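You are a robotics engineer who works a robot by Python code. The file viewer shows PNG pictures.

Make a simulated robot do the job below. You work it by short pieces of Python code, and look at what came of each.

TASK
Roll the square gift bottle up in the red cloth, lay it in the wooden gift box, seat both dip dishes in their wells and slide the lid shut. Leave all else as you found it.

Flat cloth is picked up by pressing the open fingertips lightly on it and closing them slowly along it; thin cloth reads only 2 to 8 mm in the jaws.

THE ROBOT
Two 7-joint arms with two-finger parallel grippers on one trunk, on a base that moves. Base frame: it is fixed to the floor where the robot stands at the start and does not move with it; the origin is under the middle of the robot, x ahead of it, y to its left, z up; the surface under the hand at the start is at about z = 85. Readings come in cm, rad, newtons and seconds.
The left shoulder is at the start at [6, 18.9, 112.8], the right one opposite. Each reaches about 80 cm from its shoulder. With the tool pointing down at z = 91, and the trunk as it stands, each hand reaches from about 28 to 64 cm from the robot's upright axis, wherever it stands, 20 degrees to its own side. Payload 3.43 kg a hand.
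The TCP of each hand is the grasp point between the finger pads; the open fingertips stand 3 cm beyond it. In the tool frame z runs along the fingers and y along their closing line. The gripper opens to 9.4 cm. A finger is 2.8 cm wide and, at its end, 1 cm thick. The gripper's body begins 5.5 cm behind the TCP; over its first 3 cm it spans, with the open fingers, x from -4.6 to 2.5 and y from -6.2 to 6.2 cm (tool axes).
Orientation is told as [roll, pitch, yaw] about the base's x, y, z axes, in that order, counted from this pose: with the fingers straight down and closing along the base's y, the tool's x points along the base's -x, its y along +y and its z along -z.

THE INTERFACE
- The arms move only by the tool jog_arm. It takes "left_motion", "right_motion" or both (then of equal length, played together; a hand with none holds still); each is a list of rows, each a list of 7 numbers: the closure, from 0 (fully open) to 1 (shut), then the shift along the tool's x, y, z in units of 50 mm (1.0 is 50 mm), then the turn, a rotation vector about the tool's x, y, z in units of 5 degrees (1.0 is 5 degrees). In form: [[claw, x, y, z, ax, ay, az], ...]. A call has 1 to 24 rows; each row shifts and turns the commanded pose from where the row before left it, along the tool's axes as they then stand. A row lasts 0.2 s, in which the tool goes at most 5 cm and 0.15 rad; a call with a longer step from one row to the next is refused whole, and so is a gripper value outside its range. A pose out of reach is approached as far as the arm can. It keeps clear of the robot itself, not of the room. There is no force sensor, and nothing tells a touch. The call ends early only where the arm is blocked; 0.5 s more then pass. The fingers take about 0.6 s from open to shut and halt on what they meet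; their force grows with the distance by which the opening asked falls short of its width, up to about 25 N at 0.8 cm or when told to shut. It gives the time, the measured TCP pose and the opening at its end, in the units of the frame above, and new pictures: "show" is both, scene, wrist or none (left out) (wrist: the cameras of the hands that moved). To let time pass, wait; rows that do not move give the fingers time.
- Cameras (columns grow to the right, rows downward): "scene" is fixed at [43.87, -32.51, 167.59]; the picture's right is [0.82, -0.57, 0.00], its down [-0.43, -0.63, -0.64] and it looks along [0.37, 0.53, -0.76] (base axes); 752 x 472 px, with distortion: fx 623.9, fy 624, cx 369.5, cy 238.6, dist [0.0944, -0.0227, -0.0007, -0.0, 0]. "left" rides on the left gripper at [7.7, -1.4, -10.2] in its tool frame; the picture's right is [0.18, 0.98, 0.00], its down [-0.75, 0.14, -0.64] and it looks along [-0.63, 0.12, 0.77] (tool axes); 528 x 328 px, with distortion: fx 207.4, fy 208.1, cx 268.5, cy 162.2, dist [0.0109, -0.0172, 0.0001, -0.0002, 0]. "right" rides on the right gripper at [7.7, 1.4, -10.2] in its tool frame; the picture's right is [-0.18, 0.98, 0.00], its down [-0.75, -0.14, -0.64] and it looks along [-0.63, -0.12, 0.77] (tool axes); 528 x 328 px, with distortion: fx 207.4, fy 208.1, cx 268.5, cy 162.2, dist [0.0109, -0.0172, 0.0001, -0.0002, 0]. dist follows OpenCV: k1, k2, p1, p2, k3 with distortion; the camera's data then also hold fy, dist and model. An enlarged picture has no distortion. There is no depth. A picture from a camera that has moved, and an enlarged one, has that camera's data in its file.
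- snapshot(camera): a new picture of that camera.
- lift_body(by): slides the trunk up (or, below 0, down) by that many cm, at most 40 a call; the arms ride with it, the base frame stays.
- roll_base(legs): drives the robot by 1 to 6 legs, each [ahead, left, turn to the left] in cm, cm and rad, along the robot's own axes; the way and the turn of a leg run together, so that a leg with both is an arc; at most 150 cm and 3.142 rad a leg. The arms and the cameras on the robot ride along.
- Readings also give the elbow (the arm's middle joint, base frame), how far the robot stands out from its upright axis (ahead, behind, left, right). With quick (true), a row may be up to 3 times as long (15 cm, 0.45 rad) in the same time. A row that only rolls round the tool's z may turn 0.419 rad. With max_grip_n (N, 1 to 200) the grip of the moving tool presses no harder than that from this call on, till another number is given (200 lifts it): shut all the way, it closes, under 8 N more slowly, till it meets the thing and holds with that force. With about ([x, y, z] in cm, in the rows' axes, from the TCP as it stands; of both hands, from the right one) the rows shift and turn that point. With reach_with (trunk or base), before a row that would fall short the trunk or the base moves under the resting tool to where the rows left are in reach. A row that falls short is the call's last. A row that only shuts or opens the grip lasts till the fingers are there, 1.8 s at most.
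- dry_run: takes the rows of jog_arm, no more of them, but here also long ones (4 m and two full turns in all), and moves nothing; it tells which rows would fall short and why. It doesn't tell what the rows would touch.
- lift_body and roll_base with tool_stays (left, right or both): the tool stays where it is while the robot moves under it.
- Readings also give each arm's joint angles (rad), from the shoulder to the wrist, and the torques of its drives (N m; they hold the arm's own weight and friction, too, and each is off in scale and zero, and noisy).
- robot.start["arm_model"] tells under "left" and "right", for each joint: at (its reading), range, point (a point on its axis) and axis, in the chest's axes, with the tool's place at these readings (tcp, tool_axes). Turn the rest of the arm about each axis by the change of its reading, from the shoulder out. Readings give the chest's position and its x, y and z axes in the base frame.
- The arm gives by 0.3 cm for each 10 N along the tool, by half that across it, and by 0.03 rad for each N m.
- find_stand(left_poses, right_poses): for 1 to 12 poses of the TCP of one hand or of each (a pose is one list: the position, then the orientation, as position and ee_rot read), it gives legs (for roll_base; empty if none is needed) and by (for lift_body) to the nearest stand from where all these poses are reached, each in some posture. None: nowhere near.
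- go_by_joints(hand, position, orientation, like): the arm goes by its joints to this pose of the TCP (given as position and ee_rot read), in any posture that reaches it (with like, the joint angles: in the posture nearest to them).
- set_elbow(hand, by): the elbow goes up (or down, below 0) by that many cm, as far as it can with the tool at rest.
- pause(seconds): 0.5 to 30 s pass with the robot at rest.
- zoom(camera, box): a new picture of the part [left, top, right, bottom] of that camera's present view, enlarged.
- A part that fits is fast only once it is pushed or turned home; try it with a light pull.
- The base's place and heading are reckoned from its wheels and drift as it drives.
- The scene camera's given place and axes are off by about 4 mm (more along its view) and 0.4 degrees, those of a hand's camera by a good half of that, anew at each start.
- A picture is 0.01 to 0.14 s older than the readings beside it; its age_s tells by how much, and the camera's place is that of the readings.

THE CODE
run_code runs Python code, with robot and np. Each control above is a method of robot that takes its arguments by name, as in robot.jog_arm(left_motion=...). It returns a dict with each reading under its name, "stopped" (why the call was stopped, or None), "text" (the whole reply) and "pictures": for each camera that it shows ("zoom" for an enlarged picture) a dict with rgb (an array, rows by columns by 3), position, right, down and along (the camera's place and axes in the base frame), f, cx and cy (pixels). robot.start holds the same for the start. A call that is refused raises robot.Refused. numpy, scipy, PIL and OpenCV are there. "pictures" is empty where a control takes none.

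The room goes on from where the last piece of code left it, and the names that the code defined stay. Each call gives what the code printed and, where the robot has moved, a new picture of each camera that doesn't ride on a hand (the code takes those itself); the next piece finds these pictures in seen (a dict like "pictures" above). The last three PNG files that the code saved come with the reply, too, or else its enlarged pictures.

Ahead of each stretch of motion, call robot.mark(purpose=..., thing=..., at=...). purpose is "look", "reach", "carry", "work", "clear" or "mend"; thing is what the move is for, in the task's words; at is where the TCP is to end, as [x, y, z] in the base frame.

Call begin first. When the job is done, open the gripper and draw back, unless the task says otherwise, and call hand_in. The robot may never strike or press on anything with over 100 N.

Request:
begin()

```text
The code runs in /workdir/runs/start0.
t: 0.0
left_position: [34.7, 22.44, 110.7]
left_ee_rot: [0.001, 0.0, 0.001]
left_finger_gap: 9.39
left_joint angles: [0.124, -0.04, 0.162, 2.059, 0.0, 0.96, -0.124]
left_joint torques: [-0.06, -6.12, -6.66, -5.38, 0.0, 0.02, 0.02]
left_elbow: [11.05, 19.45, 144.06]
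right_position: [33.54, -10.3, 103.69]
right_ee_rot: [0.0, -0.001, 0.0]
right_finger_gap: 9.4
right_joint angles: [-0.3, 0.014, 0.305, 2.121, 0.0, 0.703, 0.3]
right_joint torques: [-0.12, -4.95, -9.22, -2.98, 0.03, -0.01, 0.01]
right_elbow: [13.76, -16.3, 142.78]
trunk travel left (down, up): [-70.0, 29.0]
robot x, y, heading: [-0.1, -0.25, -0.005]
stands out: [39.3, 23.0, 28.7, 27.1]
chest position: [0.08, 0.04, 112.84]
chest axes: [[1.0, 0.0, -0.0008], [0.0, 1.0, -0.0003], [0.0008, 0.0003, 1.0]]
at 0 s; pictures: scene
```

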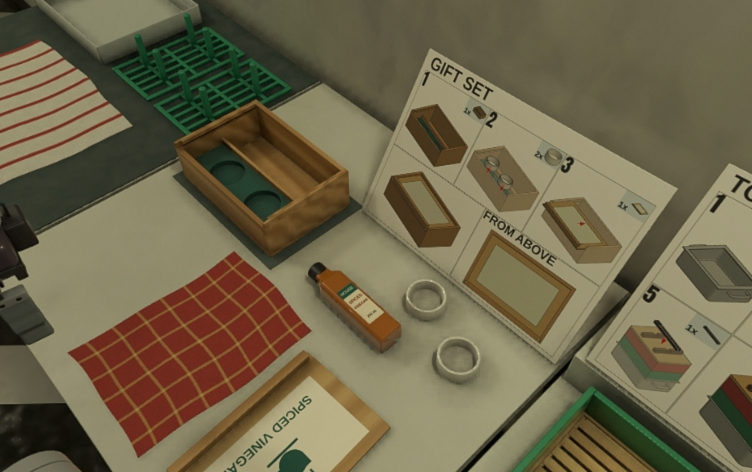

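```python
import json, cv2
from PIL import Image
print(robot.start.keys())
print({k:v for k,v in robot.start['pictures']['scene'].items() if k!='rgb'})
print(json.dumps(robot.start['arm_model']))
def save(p,name,scale=1):
    im=p['rgb'] if isinstance(p,dict) else p
    if scale!=1: im=cv2.resize(im,None,fx=scale,fy=scale,interpolation=cv2.INTER_CUBIC)
    Image.fromarray(im.astype(np.uint8)).save(name)
L0=robot.snapshot(camera='left'); R0=robot.snapshot(camera='right')
print(L0['text'])
print(L0['pictures'].keys())
save(L0['pictures']['left'],'l0.png',2); save(R0['pictures']['right'],'r0.png',2)
z=robot.zoom(camera='scene',box=[360,40,690,370]); save(z['pictures']['zoom'],'z0.png')
print({k:v for k,v in z['pictures']['zoom'].items() if k!='rgb'}, z['pictures']['zoom']['rgb'].shape)
```

```text
dict_keys(['stopped', 'text', 't', 'left_position', 'left_ee_rot', 'left_finger_gap', 'left_joint angles', 'left_joint torques', 'left_elbow', 'right_position', 'right_ee_rot', 'right_finger_gap', 'right_joint angles', 'right_joint torques', 'right_elbow', 'trunk travel left (down, up)', 'robot x, y, heading', 'stands out', 'chest position', 'chest axes', 'pictures', 'arm_model'])
{'position': array([ 43.87, -32.51, 167.59]), 'right': array([ 0.8236, -0.5672,  0.    ]), 'down': array([-0.4338, -0.6299, -0.6442]), 'along': array([ 0.3654,  0.5306, -0.7648]), 'f': 623.9, 'cx': 369.5, 'cy': 238.6, 'fy': 624.0, 'dist': array([ 0.0944, -0.0227, -0.0007, -0.    ,  0.    ]), 'model': 'radial', 'age_s': 0.11}
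{"left": {"at": [0.12374, -0.04084, 0.16249, 2.05966, -0.00017, 0.96011, -0.12374], "range": [[-2.25147, 2.25147], [-0.31416, 2.70526], [-0.45379, 1.65806], [0.03491, 2.56563], [-2.86234, 2.86234], [-2.00713, 0.95993], [-3.00197, 3.00197]], "point": [[5.92, 18.85, -9.95], [5.91, 18.85, 0.05], [5.26, 18.77, 15.91], [10.58, 19.43, 31.25], [19.59, 20.55, 29.14], [34.55, 22.41, 18.6], [34.56, 22.41, 11.6]], "axis": [[-0.0008, -0.0003, 1.0], [-0.1234, 0.9924, 0.0002], [-0.1234, 0.9924, 0.0002], [-0.1234, 0.9924, 0.0002], [-0.8134, -0.1013, 0.5728], [-0.1233, 0.9924, 0.0003], [-0.0007, -0.0004, 1.0]], "slides": [false, false, false, false, false, false, false], "tcp": [34.57, 22.42, -1.9], "tool_axes": [[-1.0, 0.0, -0.0007], [0.0, 1.0, 0.0004], [0.0007, 0.0004, -1.0]]}, "right": {"at": [-0.30107, 0.01414, 0.30473, 2.12005, 0.0, 0.70267, 0.30089], "range": [[-2.25147, 2.25147], [-0.31416, 2.70526], [-0.45379, 1.65806], [0.03491, 2.56563], [-2.86234, 2.86234], [-2.00713, 0.95993], [-3.00197, 3.00197]], "point": [[5.92, -18.91, -9.96], [5.91, -18.91, 0.04], [6.11, -18.85, 15.91], [14.0, -16.4, 29.91], [21.87, -13.96, 25.55], [33.24, -10.43, 11.53], [33.24, -10.43, 4.53]], "axis": [[0.0008, 0.0003, -1.0], [-0.2965, 0.955, 0.0], [-0.2965, 0.955, 0.0], [-0.2965, 0.955, 0.0], [0.6178, 0.1918, -0.7626], [-0.2965, 0.955, 0.0], [0.0007, 0.0002, -1.0]], "slides": [false, false, false, false, false, false, false], "tcp": [33.25, -10.43, -8.97], "tool_axes": [[-1.0, -0.0001, -0.0007], [-0.0001, 1.0, 0.0002], [0.0007, 0.0002, -1.0]]}}
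taken
dict_keys(['left'])
{'position': array([ 43.87, -32.51, 167.59]), 'right': array([ 0.8236, -0.5672,  0.    ]), 'down': array([-0.4338, -0.6299, -0.6442]), 'along': array([ 0.3654,  0.5306, -0.7648]), 'f': 898.1, 'cx': 209.8, 'cy': 283.0, 'age_s': 0.11} (472, 752, 3)
at 0 s; pictures: l0.png, r0.png, z0.png
```

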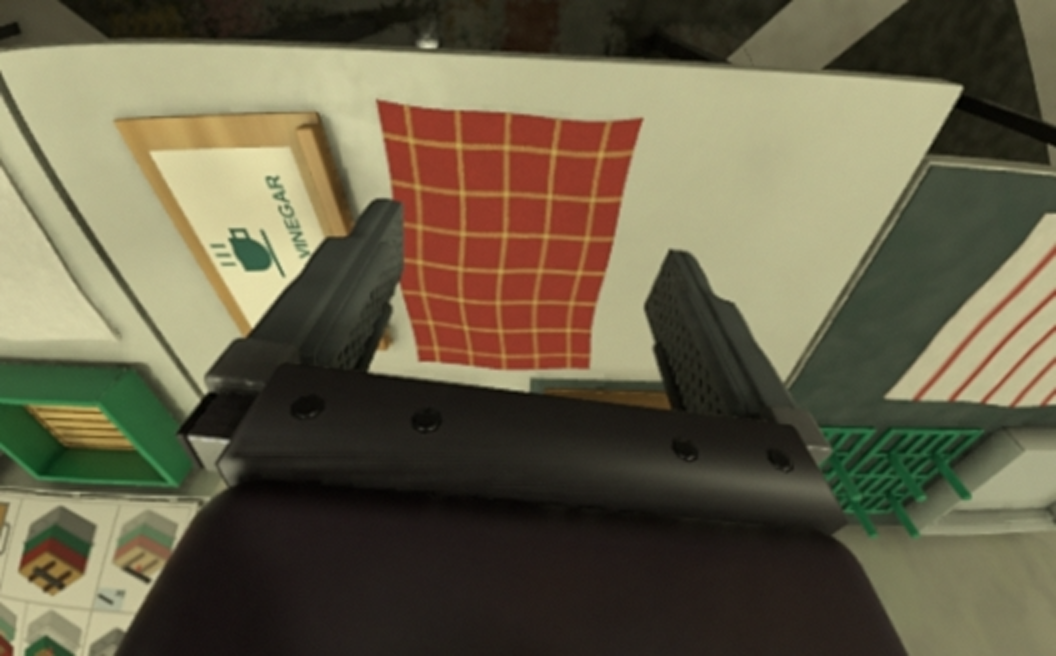

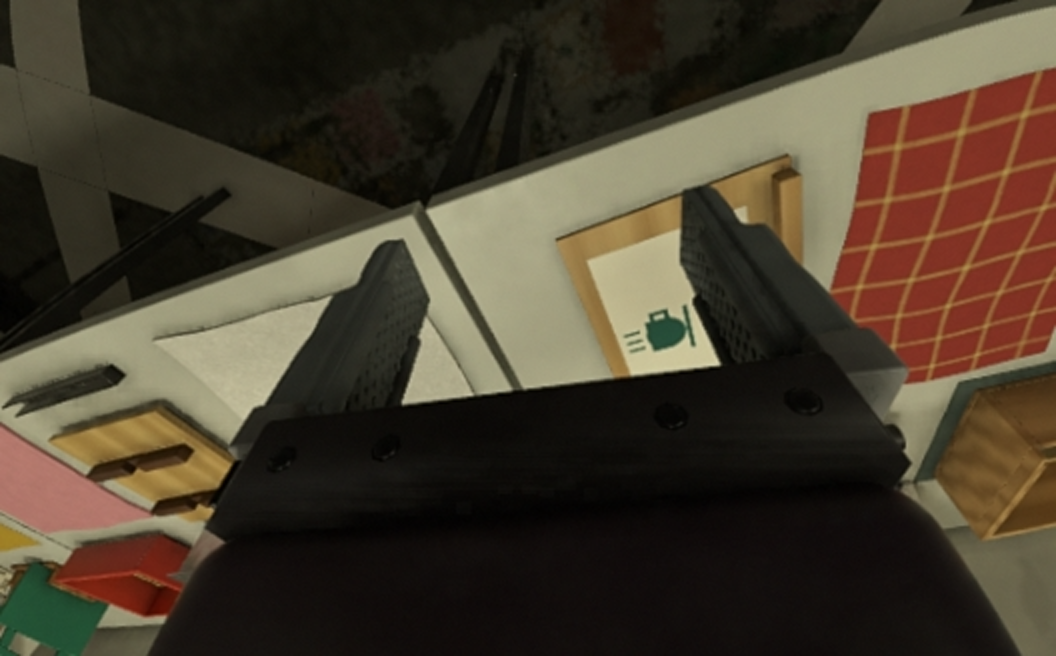

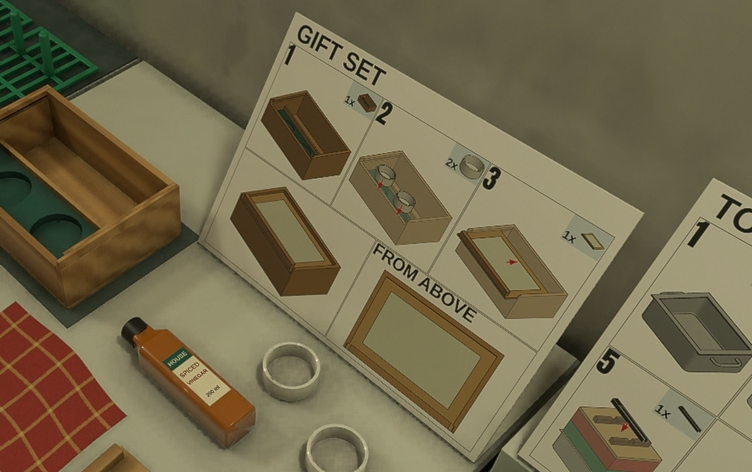

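```python
ZB=robot.zoom(camera='scene',box=[160,90,380,280])['pictures']['zoom']; save(ZB,'zb.png',1.6)
ZC=robot.zoom(camera='scene',box=[520,150,660,280])['pictures']['zoom']; save(ZC,'zc.png',1.6)
ZD=robot.zoom(camera='scene',box=[290,250,500,390])['pictures']['zoom']; save(ZD,'zd.png',1.6)
```

```text
at 0 s; pictures: zb.png, zc.png, zd.png
```

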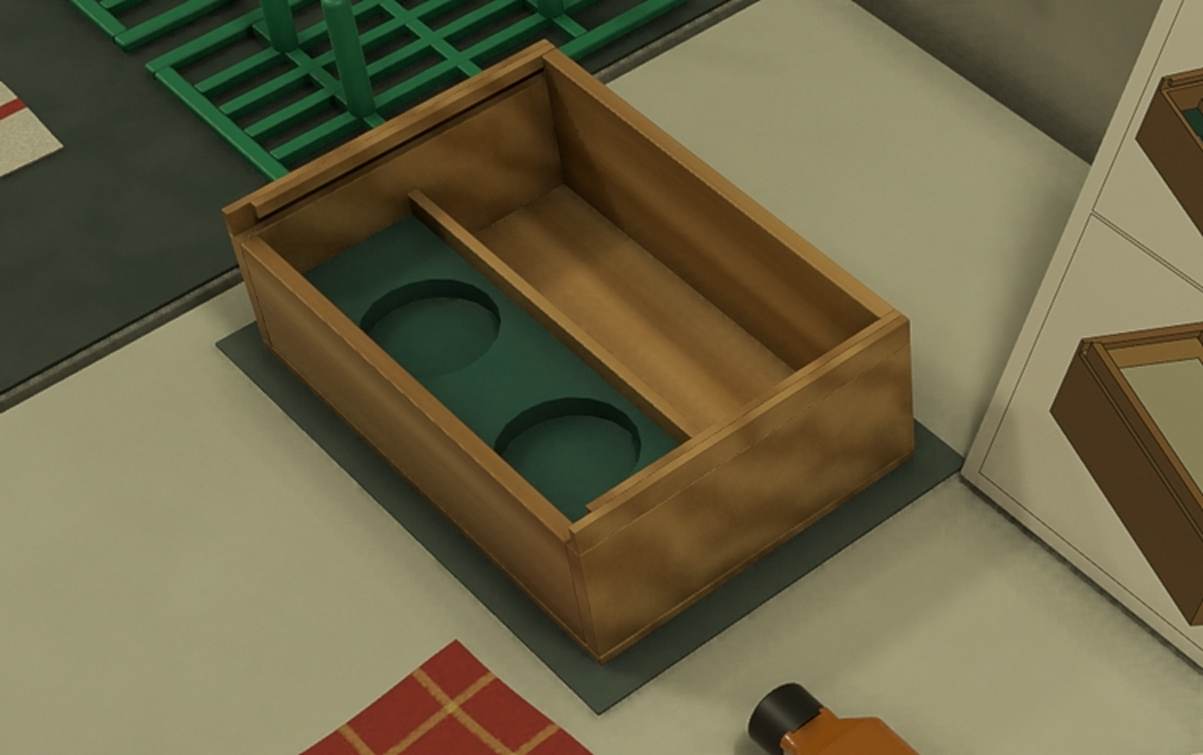

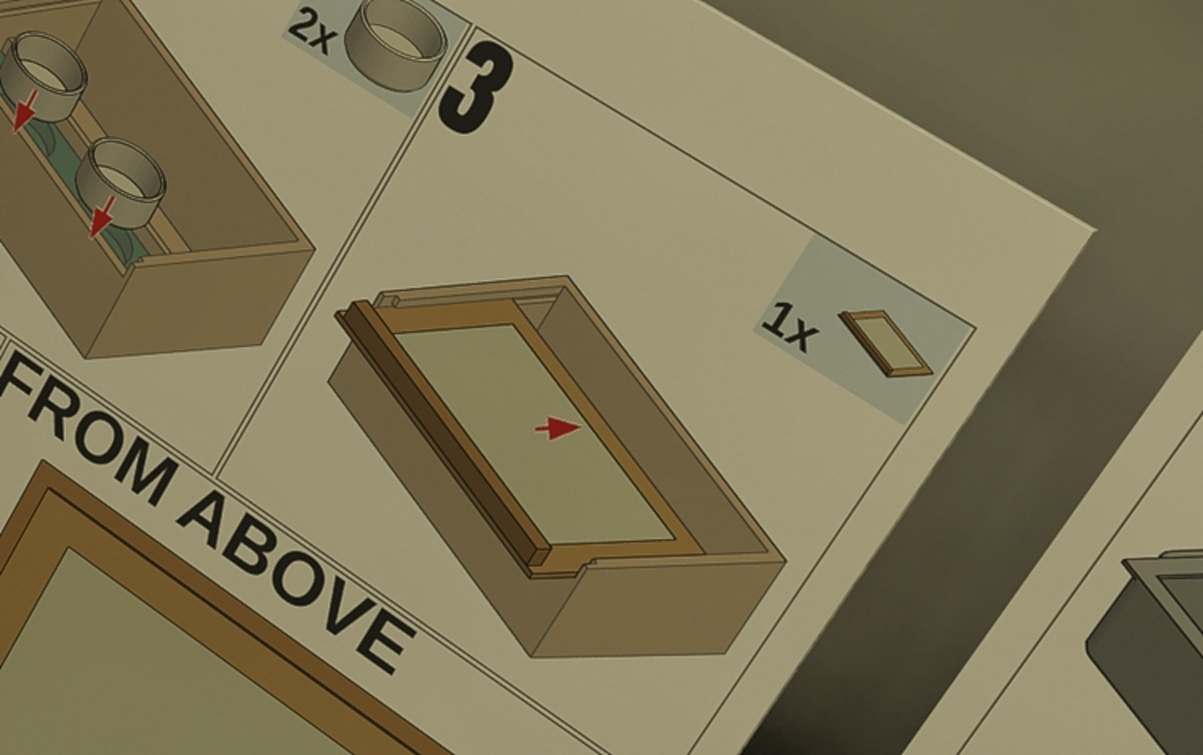

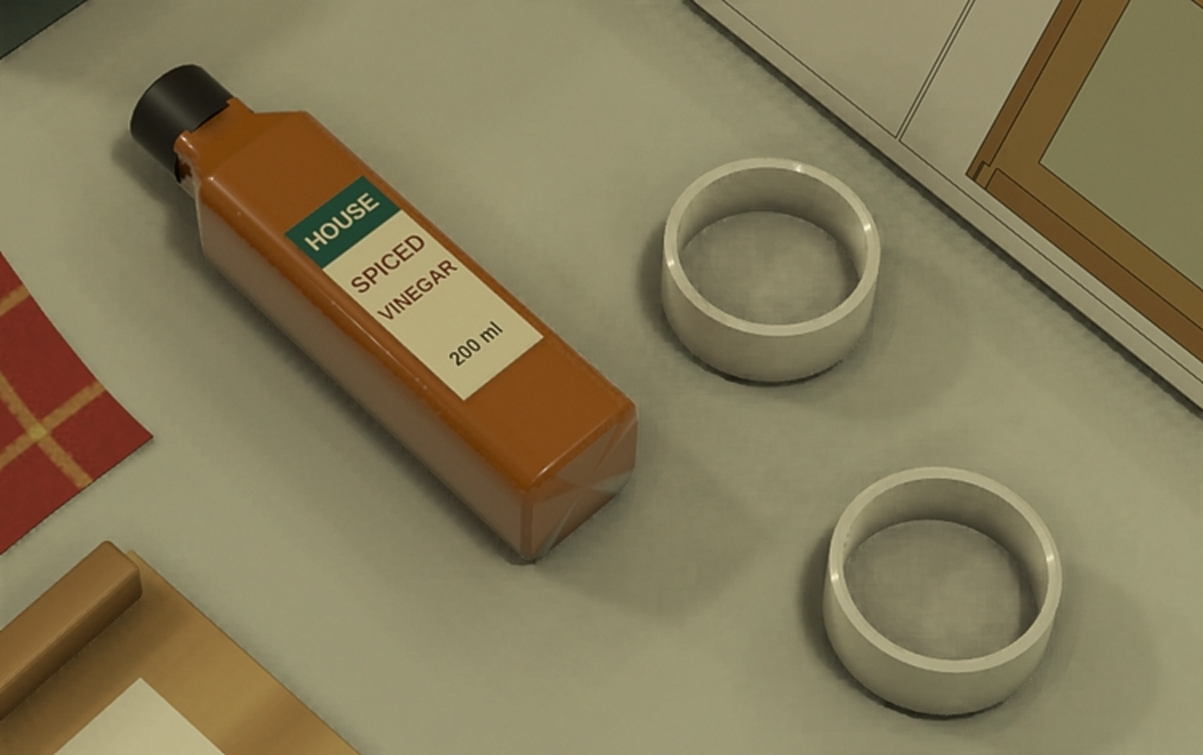

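```python
from scipy.spatial.transform import Rotation as Rot
def ray(p,u,v,s=1.0):
    # u,v in a picture scaled by s
    u=(u+0.5)/s-0.5; v=(v+0.5)/s-0.5
    fy=p.get('fy',p['f'])
    if 'dist' in p and p['dist'] is not None:
        K=np.array([[p['f'],0,p['cx']],[0,fy,p['cy']],[0,0,1]])
        x,y=cv2.undistortPoints(np.array([[[u,v]]],float),K,np.array(p['dist'],float))[0,0]
    else:
        x=(u-p['cx'])/p['f']; y=(v-p['cy'])/fy
    d=np.array(p['along'])+x*np.array(p['right'])+y*np.array(p['down'])
    return np.array(p['position'],float), d/np.linalg.norm(d)
def onz(p,u,v,z,s=1.0):
    o,d=ray(p,u,v,s); return o+d*(z-o[2])/d[2]
def tri(*rays):
    A=np.zeros((3,3));b=np.zeros(3)
    for o,d in rays:
        M=np.eye(3)-np.outer(d,d);A+=M;b+=M@o
    X=np.linalg.solve(A,b)
    return X.round(2),[round(float(np.linalg.norm(np.cross(X-o,d))),2) for o,d in rays]
def proj(p,X,s=1.0):
    X=np.atleast_2d(np.array(X,float))-np.array(p['position'])
    c=np.stack([X@np.array(p['right']),X@np.array(p['down']),X@np.array(p['along'])],1)
    x=c[:,0]/c[:,2];y=c[:,1]/c[:,2]
    if 'dist' in p and p['dist'] is not None:
        k1,k2,p1,p2,k3=p['dist'];r2=x*x+y*y;f=1+k1*r2+k2*r2**2+k3*r2**3
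        x,y=x*f+2*p1*x*y+p2*(r2+2*x*x),y*f+p1*(r2+2*y*y)+2*p2*x*y
    uv=np.stack([p['f']*x+p['cx'],p.get('fy',p['f'])*y+p['cy']],1)
    return (uv+0.5)*s-0.5
S0=robot.start['pictures']['scene']; l0=L0['pictures']['left']; r0=R0['pictures']['right']
ZE=robot.zoom(camera='scene',box=[50,240,400,472])['pictures']['zoom']; save(ZE,'ze.png',1.6)
ZL=robot.zoom(camera='left',box=[40,20,360,220])['pictures']['zoom']; save(ZL,'zl.png',2)
ZR=robot.zoom(camera='right',box=[260,20,528,280])['pictures']['zoom']; save(ZR,'zr.png',2)
print(ZL['rgb'].shape, ZR['rgb'].shape)
```

```text
(328, 528, 3) (328, 528, 3)
at 0 s; pictures: ze.png, zl.png, zr.png
```

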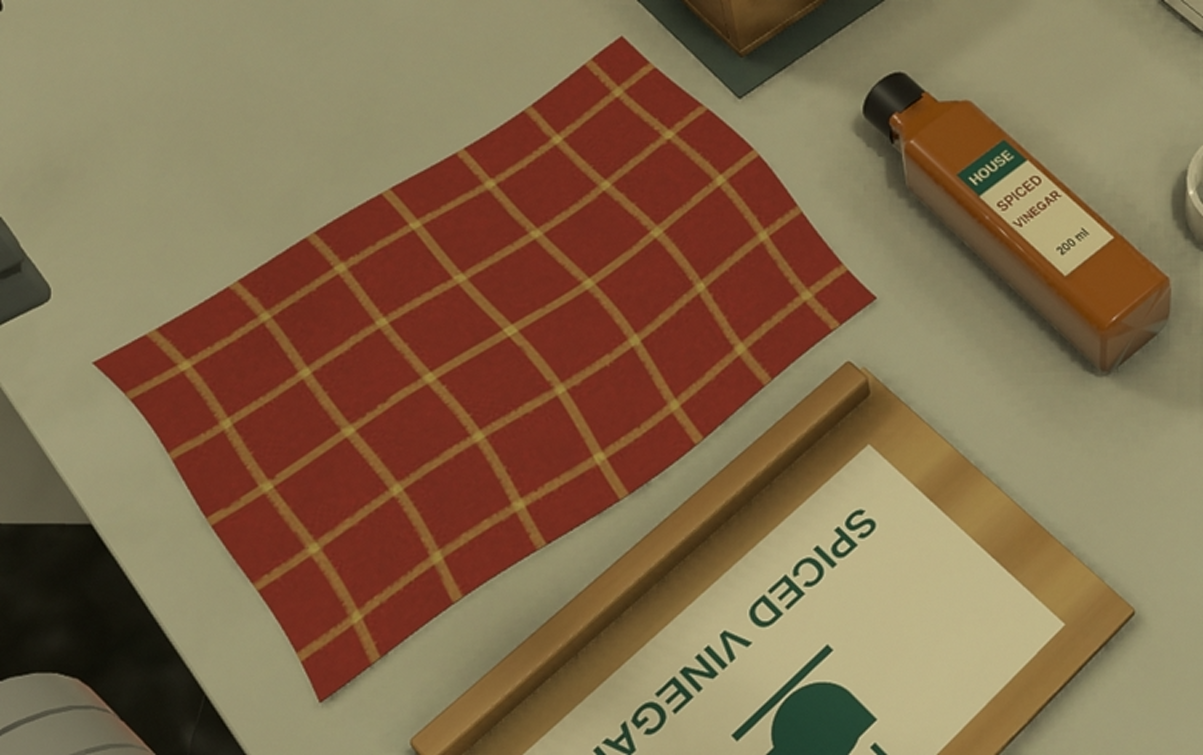

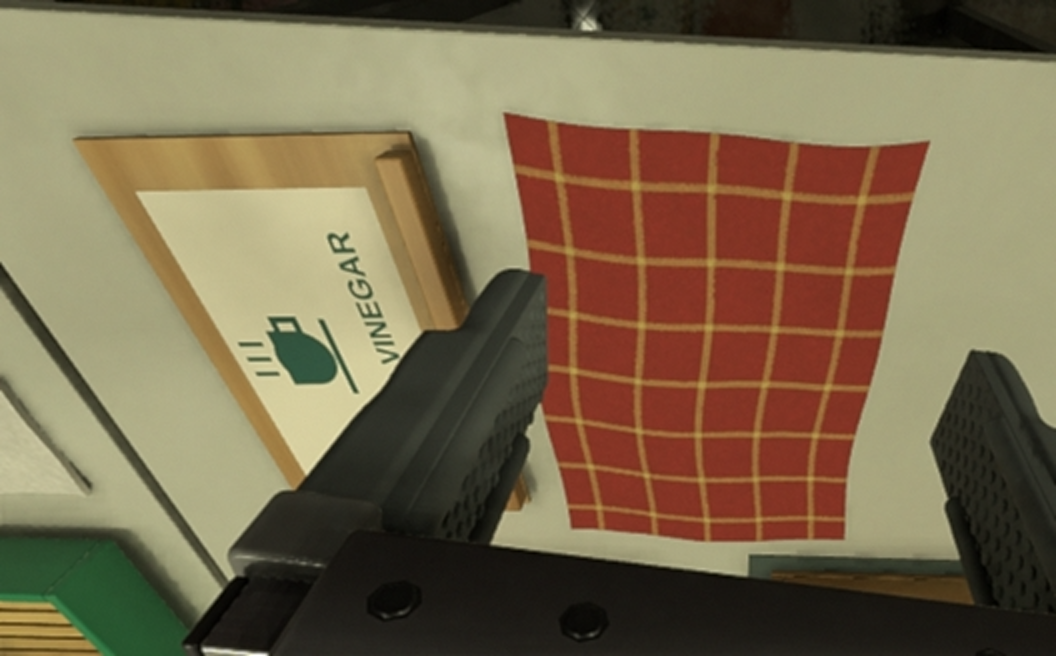

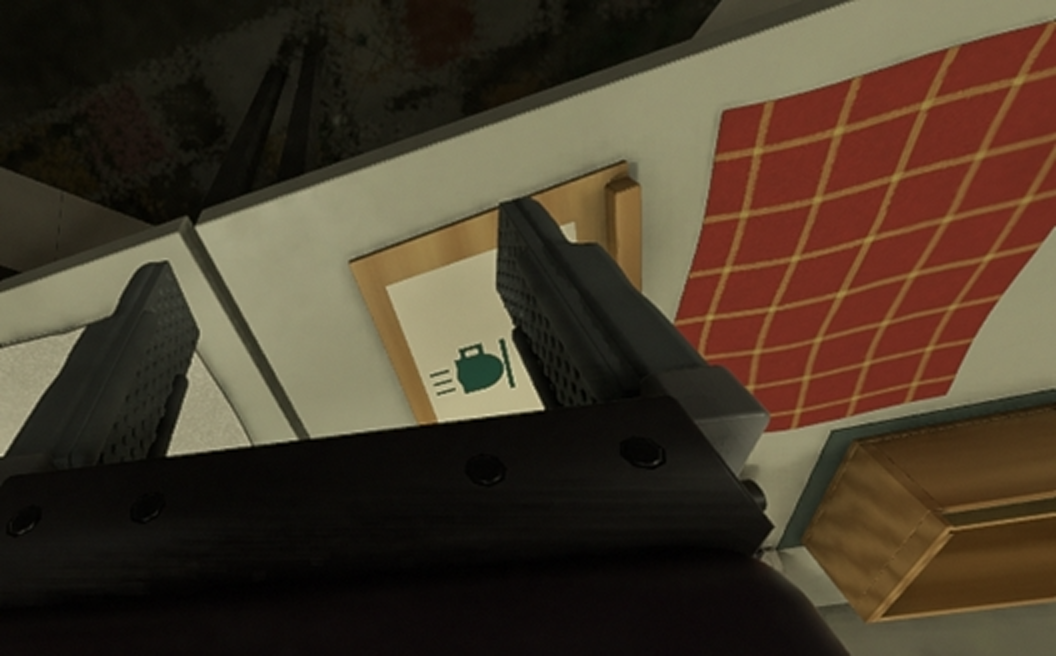

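```python
e=lambda u,v: ray(ZE,u,v,1.6); l=lambda u,v: ray(ZL,u,v,2); r=lambda u,v: ray(ZR,u,v,2); b=lambda u,v: ray(ZB,u,v,1.6); dd=lambda u,v: ray(ZD,u,v,1.6)
print('cloth near-left',tri(e(93,363),l(930,141)))
print('cloth near-right',tri(e(320,702),l(504,112),r(722,109)), tri(l(504,112),r(722,109)))
print('cloth far-left',tri(e(622,37),l(844,539),r(947,394)))
print('cloth far-right',tri(e(877,298),l(571,528)))
print('grid',tri(e(357,618),l(558,177),r(757,150)),tri(e(314,549),l(635,183),r(838,132)),tri(e(267,486),l(712,189),r(927,103)))
print('mat near right',tri(b(599,714),l(749,555),r(832,431)))
print('lid near-right',tri(l(75,139),r(350,262)))
print('lid near-left',tri(l(409,132),r(625,162)))
print('label near-right',tri(l(136,192),r(386,287)))
print('box top right far',tri(b(909,319),r(872,621)))
print('box bot right near',tri(b(602,661),r(857,441)))
print('box bot right far',tri(b(914,455),r(803,541)))
print('box top right near',tri(b(571,530),r(951,529)))
```

```text
cloth near-left (array([34.11, 31.  , 85.87]), [0.33, 0.33])
cloth near-right (array([36.49, 10.52, 85.4 ]), [0.54, 0.26, 0.48]) (array([36.18, 10.34, 85.56]), [0.25, 0.25])
cloth far-left (array([62.31, 34.82, 85.23]), [0.56, 0.54, 0.5])
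cloth far-right (array([65.06, 13.82, 85.54]), [0.48, 0.48])
grid (array([39.08, 13.08, 85.36]), [0.53, 0.29, 0.46]) (array([38.75, 16.98, 85.42]), [0.55, 0.31, 0.37]) (array([38.17, 20.93, 85.41]), [0.53, 0.3, 0.49])
mat near right (array([65.41, 27.86, 85.26]), [0.55, 0.51, 0.44])
lid near-right (array([ 41.23, -10.2 ,  85.84]), [0.22, 0.22])
lid near-left (array([37.96,  5.79, 85.72]), [0.19, 0.19])
label near-right (array([43.35, -8.16, 86.  ]), [0.2, 0.2])
box top right far (array([85.07, 34.05, 93.06]), [0.17, 0.17])
box bot right near (array([67.47, 31.28, 84.68]), [0.07, 0.07])
box bot right far (array([85.07, 33.84, 84.56]), [0.03, 0.03])
box top right near (array([67.16, 30.97, 93.53]), [0.01, 0.01])
at 0 s; pictures: none, as the robot has not moved
```

```python
def gam(im,g=0.5): return (255*(im/255.0)**g).astype(np.uint8)
save(gam(l0['rgb']),'a.png',2); save(gam(r0['rgb']),'b.png',2); save(gam(S0['rgb']),'c.png',1.6)
T=85.2
for n,(p,u,v,s) in {'edge l1':(l0,30,43,2),'edge l2':(l0,500,53,2),'edge l3':(l0,960,86,2),'edge r1':(r0,428,207,2),'edge r2':(r0,1040,12,2),'far left corner':(S0,322,82,1),'far right':(S0,628,290,1),'edge s':(S0,32,345,1),'edge s2':(S0,110,470,1)}.items():
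    print(n,onz(p,u,v,T,s).round(1))
for n,(u,v,z) in {'mat NL':(216,345,T),'mat NR':(599,714,T),'mat FR':(962,462,T),'box NR bot':(602,661,T+.2),'box FR bot':(914,455,T+.2),'box NL bot':(263,340,T+.2),'top FR':(909,319,93.4),'top FL':(546,40,93.4),'top NL':(222,210,93.4),'top NR':(571,530,93.4)}.items():
    print(n,onz(ZB,u,v,z,1.6).round(1))
for n,(u,v,z) in {'dish1':(772,246,88.2),'dish2':(944,569,88.2),'bot top base L':(527,485,89.5),'bot top base R':(637,405,89.5),'sh L':(200,180,89.5),'sh R':(308,112,89.5),'cap':(165,100,87.4),'bot bottom':(525,563,T)}.items():
    print(n,onz(ZD,u,v,z,1.6).round(1))
```

```text
edge l1 [ 36.6 -15.7  85.2]
edge l2 [31.8 19.2 85.2]
edge l3 [27.  54.2 85.2]
edge r1 [ 37.  -19.   85.2]
edge r2 [31.7 19.6 85.2]
far left corner [99.9 67.1 85.2]
far right [111.   -7.5  85.2]
edge s [30.6 36.  85.2]
edge s2 [33.5 11.5 85.2]
mat NL [61.5 57.9 85.2]
mat NR [65.9 28.4 85.2]
mat FR [86.3 31.7 85.2]
box NR bot [67.3 30.7 85.4]
box FR bot [84.7 33.1 85.4]
box NL bot [63.5 56.8 85.4]
top FR [84.9 33.5 93.4]
top FL [81.1 59.5 93.4]
top NL [63.5 56.8 93.4]
top NR [67.2 31.1 93.4]
dish1 [82.5  8.2 88.2]
dish2 [79.9 -2.7 88.2]
bot top base L [71.8  5.1 89.5]
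bot top base R [75.7  5.4 89.5]
sh L [69.9 18.5 89.5]
sh R [73.7 18.8 89.5]
cap [71.2 23.  87.4]
bot bottom [71.8  5.2 85.2]
at 0 s; pictures: a.png, b.png, c.png
```

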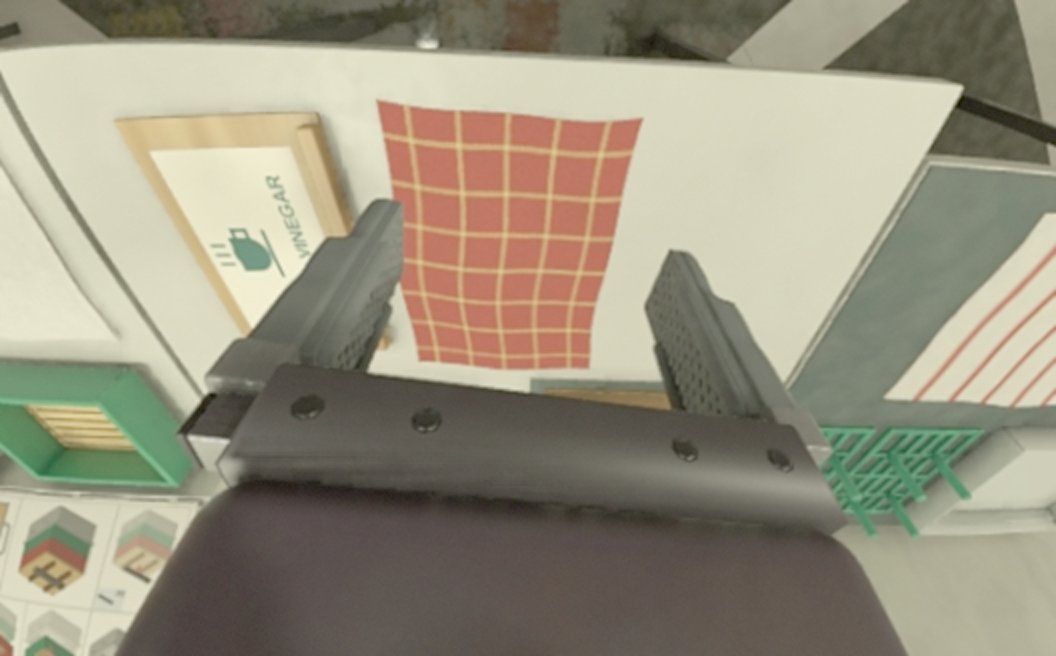

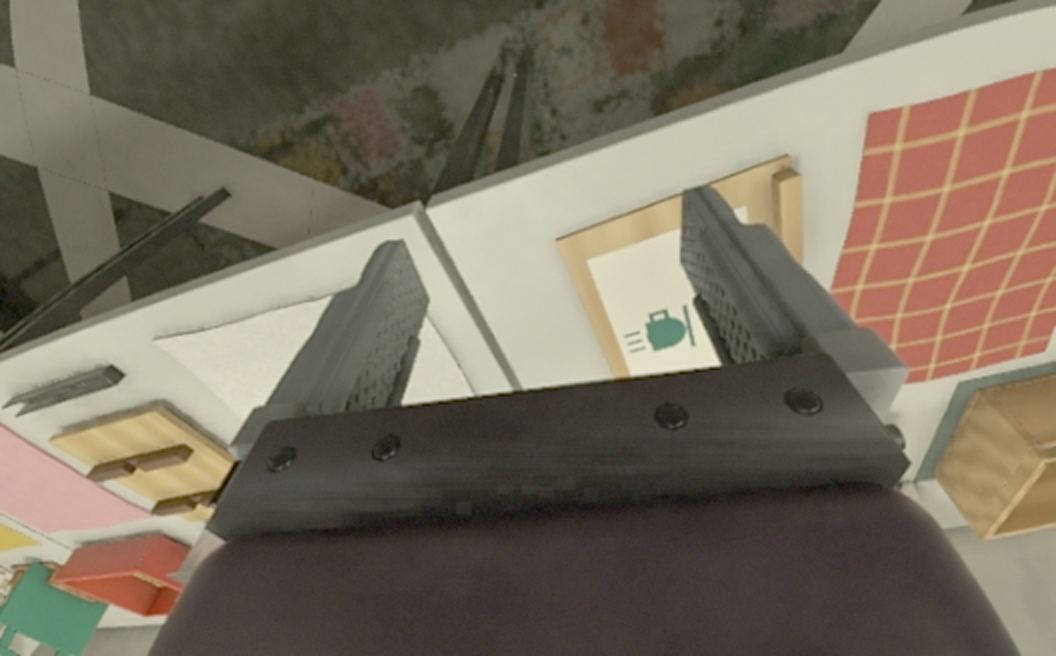

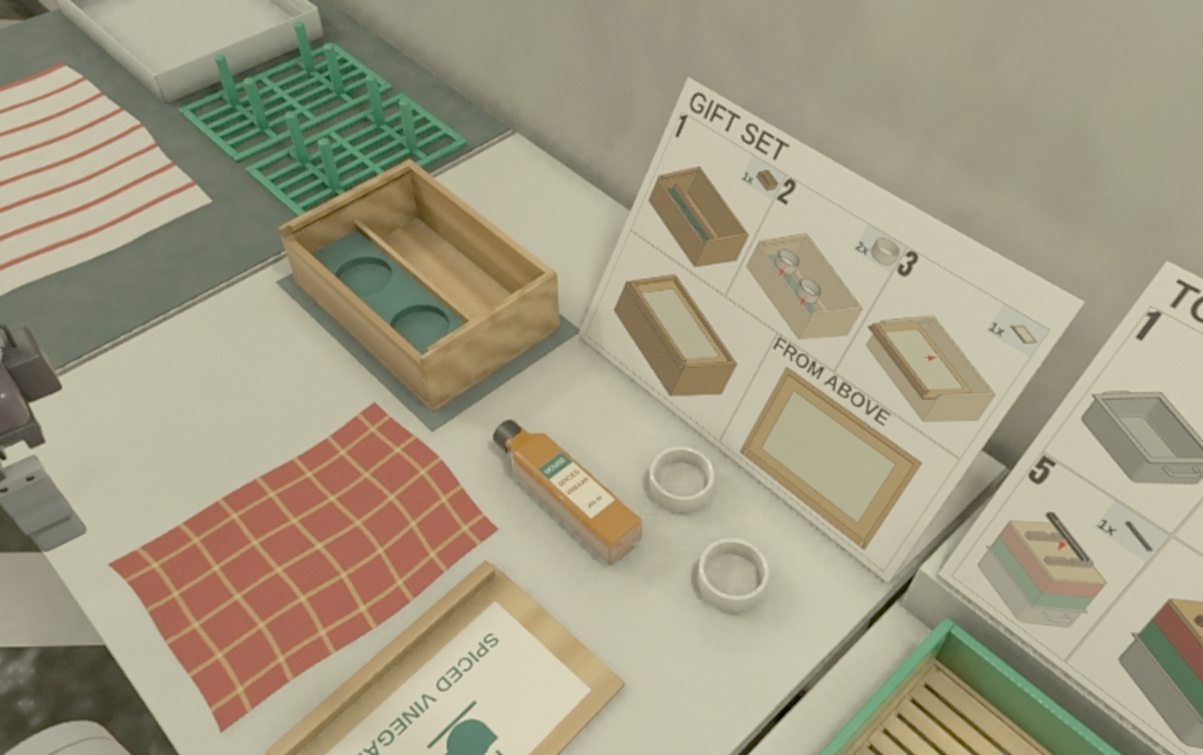

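```python
TH=np.radians(8.0)
def uv(P):
    P=np.array(P,float); c,s=np.cos(TH),np.sin(TH)
    return np.array([c*P[0]+s*P[1],-s*P[0]+c*P[1],*P[2:]])
def xy(P):
    P=np.array(P,float); c,s=np.cos(TH),np.sin(TH)
    return np.array([c*P[0]-s*P[1],s*P[0]+c*P[1],*P[2:]])
print('leg',uv(onz(r0,520,48,0,2)),uv(onz(r0,505,60,0,2)))
ZB1=robot.zoom(camera='scene',box=[165,95,290,175])['pictures']['zoom']; save(ZB1,'zb1.png',1.6)
ZB2=robot.zoom(camera='scene',box=[225,160,360,265])['pictures']['zoom']; save(ZB2,'zb2.png',1.6)
ZF=robot.zoom(camera='scene',box=[0,190,150,360])['pictures']['zoom']; save(gam(ZF['rgb'],0.7),'zf.png',1.6)
def P(u,v,z,yaw=0,pitch=0): return [*xy([u,v,z]),0,pitch,TH+yaw]
for name,kw in {'bottle L':dict(left_poses=[P(73.8,3.8,89,np.pi/2)]),'bottle R':dict(right_poses=[P(73.8,3.8,89,np.pi/2)]),'box L':dict(left_poses=[P(84,34.5,90,np.pi/2)]),'box R':dict(right_poses=[P(84,34.5,90,np.pi/2)]),
  'dish R':dict(right_poses=[P(82.8,-3.4,89),P(78.7,-13.8,89),P(75.5,29,91),P(75.5,40,91)]),'dish L':dict(left_poses=[P(82.8,-3.4,89),P(78.7,-13.8,89),P(75.5,29,91),P(75.5,40,91)]),
  'far':dict(left_poses=[P(95,30,90)]),'far2':dict(left_poses=[P(105,30,90)])}.items():
    try: print(name,robot.find_stand(**kw)['text'])
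    except Exception as ex: print(name,ex)
```

```text
leg [ 34.99173643 -20.02373391   0.        ] [ 36.07536992 -24.14633725   0.        ]
bottle L legs: [[15.0, 0.0, 0.0], [0.0, 0.0, -0.262]]
by: 0.0
bottle R legs: [[22.5, 15.0, 0.0]]
by: 0.0
box L legs: [[30.0, 15.0, 0.0]]
by: 0.0
box R legs: [[22.5, 22.5, 0.0], [0.0, 0.0, 1.047]]
by: 0.0
dish R legs: [[30.0, 22.5, 0.0], [0.0, 0.0, 0.524]]
by: 0.0
dish L legs: [[22.5, 7.5, 0.0], [0.0, 0.0, -0.524]]
by: 0.0
far legs: [[37.5, 15.0, 0.0]]
by: 0.0
far2 legs: None
by: None
at 0 s; pictures: scene, zb1.png, zb2.png, zf.png
```

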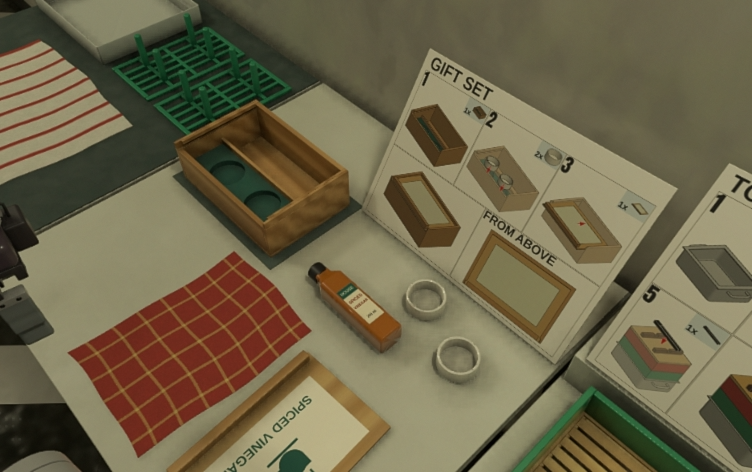

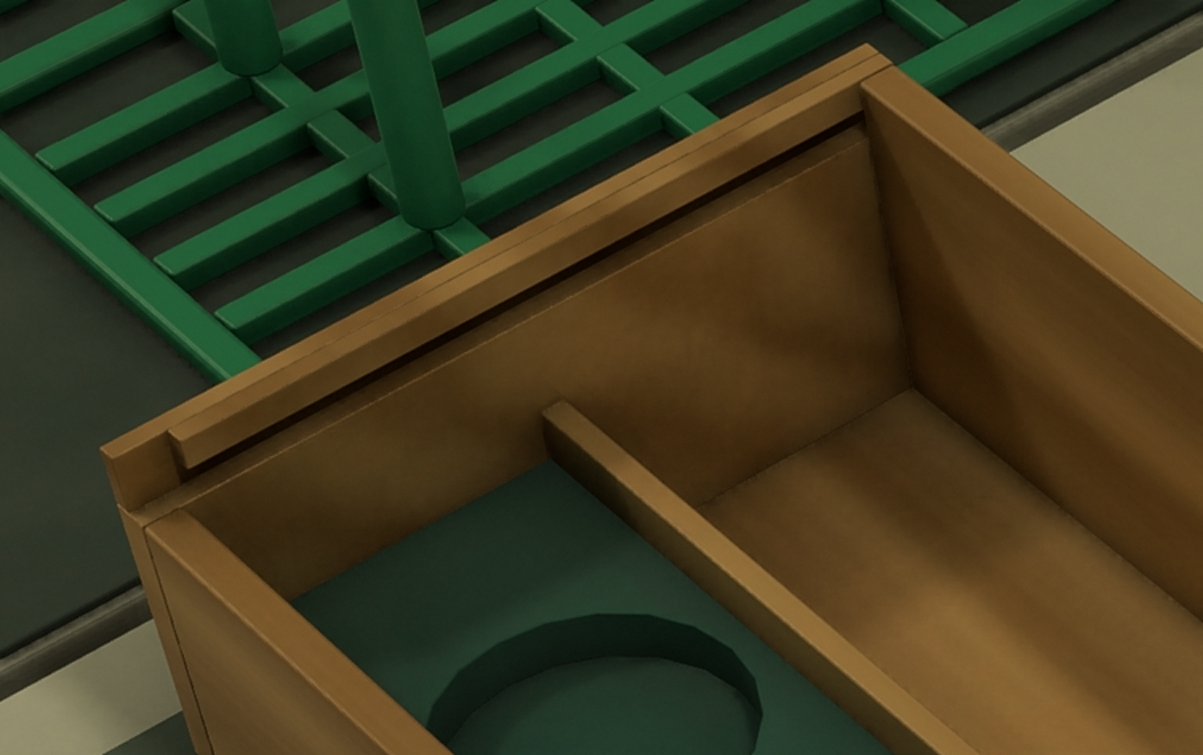

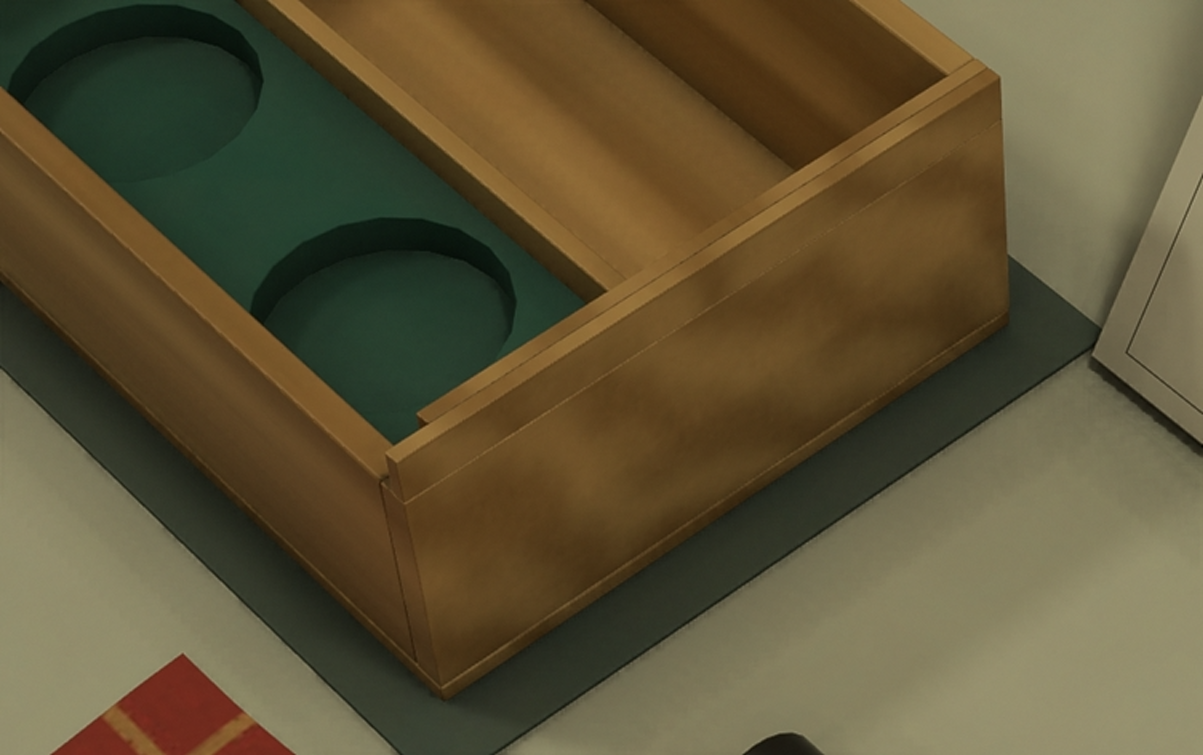

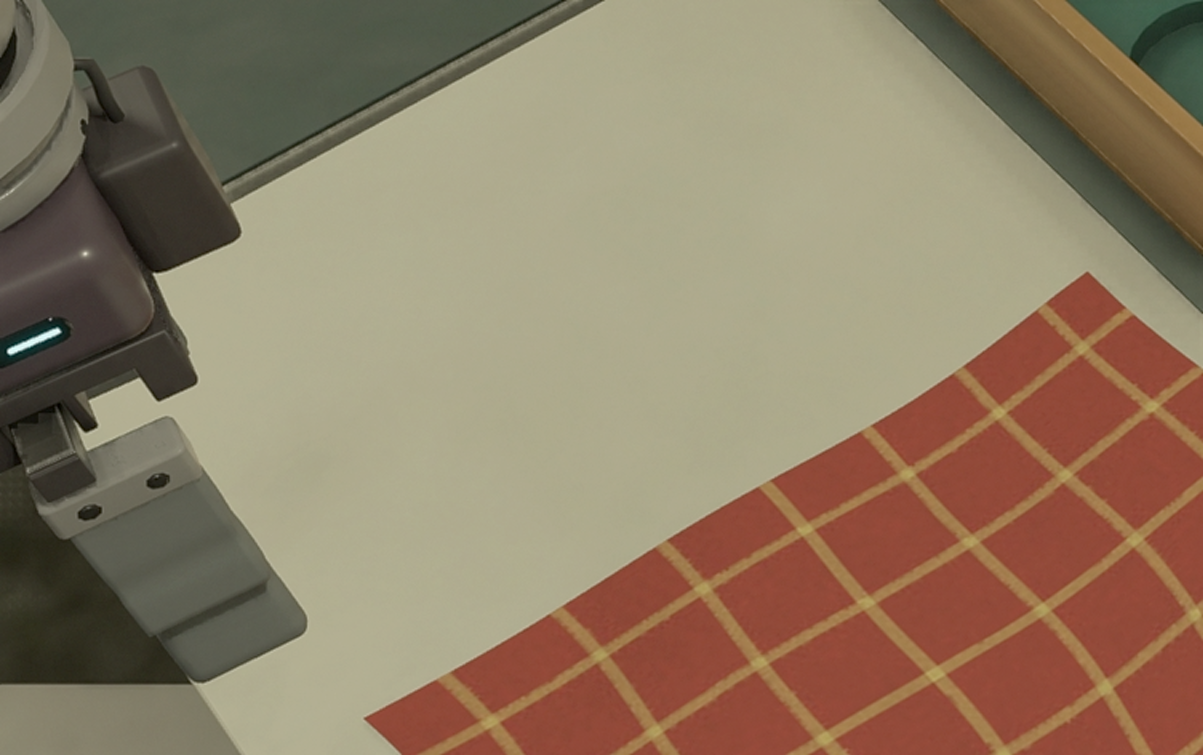

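```python
for u,v in [(97,30),(99,30),(101,30),(103,30),(95,10),(95,-10),(95,50),(90,70),(-100,30),(20,130),(-130,30),(100,0),(104,13)]:
    try:
        r_=robot.find_stand(left_poses=[P(u,v,90)]); print((u,v),r_['legs'],r_['by'])
    except Exception as ex: print((u,v),ex)
AM=robot.start['arm_model']
def fk(side,q,full=False):
    m=AM[side]; Rm=np.eye(3); t=np.zeros(3); pts=[];axs=[]
    for i in range(7):
        a=np.array(m['axis'][i]);a=a/np.linalg.norm(a);p=np.array(m['point'][i])
        pts.append(Rm@p+t);axs.append(Rm@a)
        Ri=Rot.from_rotvec(a*(q[i]-m['at'][i])).as_matrix()
        t=Rm@(p-Ri@p)+t; Rm=Rm@Ri
    pos=Rm@np.array(m['tcp'])+t; R=Rm@np.array(m['tool_axes']).T
    return (pos,R,np.array(pts),np.array(axs)) if full else (pos,R)
R00=np.diag([-1.,1,-1])
def rpy2R(rpy): return Rot.from_euler('xyz',rpy).as_matrix()@R00
def R2rpy(R): return Rot.from_matrix(R@R00).as_euler('xyz')
def ik(side,pos,R,q0=None,it=150):
    m=AM[side]; lo,hi=np.array(m['range']).T
    q=np.array(m['at'] if q0 is None else q0,float)
    for k in range(it):
        p,Rq,pts,axs=fk(side,q,True)
        e_=np.r_[(pos-p)/30,Rot.from_matrix(R@Rq.T).as_rotvec()]
        if np.linalg.norm(e_)<1e-3: break
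        J=np.vstack([np.cross(axs,p-pts).T/30,axs.T])
        dq=J.T@np.linalg.solve(J@J.T+1e-3*np.eye(6),e_)
        free=~(((q<=lo+1e-6)&(dq<0))|((q>=hi-1e-6)&(dq>0)))
        J2=J*free; dq=J2.T@np.linalg.solve(J2@J2.T+1e-3*np.eye(6),e_)
        dq*=min(1,0.3/max(1e-9,np.abs(dq).max()))
        q=np.clip(q+dq,lo,hi)
    return q,np.linalg.norm(e_[:3])*30,np.linalg.norm(e_[3:])
for dz in [-23,-33,-43]:
    print('dz',dz)
    ok=[]
    for x in range(10,75,2):
        q,ep,er=ik('left',np.array([x,18.9,dz]),R00)
        if ep<0.1 and er<0.01: ok.append(x)
    print(ok[0],ok[-1])
p,R,pts,axs=fk('left',AM['left']['at'],True); print(np.linalg.norm(np.diff(pts,axis=0),axis=1))
```

```text
(97, 30) [[37.5, 15.0, 0.0]] 0.0
(99, 30) [[37.5, 15.0, 0.0]] 0.0
(101, 30) [[37.5, 15.0, 0.0]] 0.0
(103, 30) None None
(95, 10) [[37.5, 15.0, 0.0]] 0.0
(95, -10) [[22.5, 7.5, 0.0], [0.0, 0.0, -1.047]] 0.0
(95, 50) [[37.5, 15.0, 0.0]] 0.0
(90, 70) [[22.5, 90.0, 0.0], [0.0, 0.0, -0.524]] 0.0
(-100, 30) [[-67.5, -30.0, 0.0], [0.0, 0.0, 0.262]] 0.0
(20, 130) [[0.0, 67.5, 0.0]] 0.0
(-130, 30) [[-90.0, -22.5, 0.0], [0.0, 0.0, 0.524]] 0.0
(100, 0) None None
(104, 13) None None
dz -23
14 60
dz -33
10 62
dz -43
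10 60
[10.000005   15.87351568 16.24972615  9.32129819 18.3943687   7.00000714]
at 0 s; pictures: scene
```

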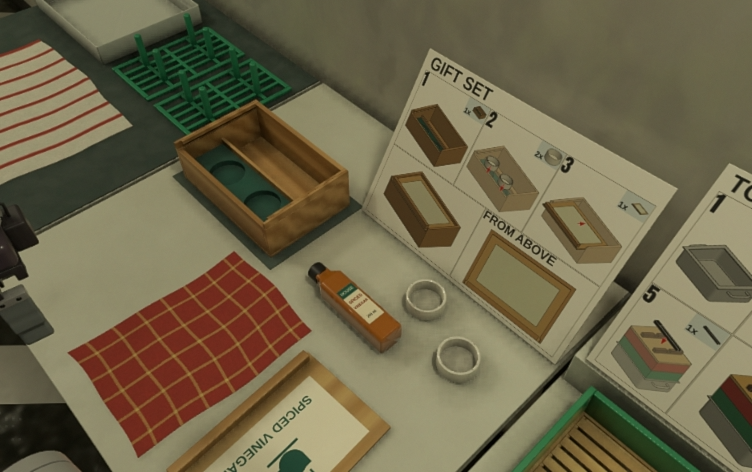

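```python
Z1=robot.zoom(camera='scene',box=[55,335,175,465])['pictures']['zoom']; save(Z1,'a.png',1.6)
Z2=robot.zoom(camera='scene',box=[205,245,335,345])['pictures']['zoom']; save(Z2,'b.png',1.6)
Z3=robot.zoom(camera='scene',box=[275,345,400,440])['pictures']['zoom']; save(Z3,'c.png',1.6)
```

```text
at 0 s; pictures: a.png, b.png, c.png
```

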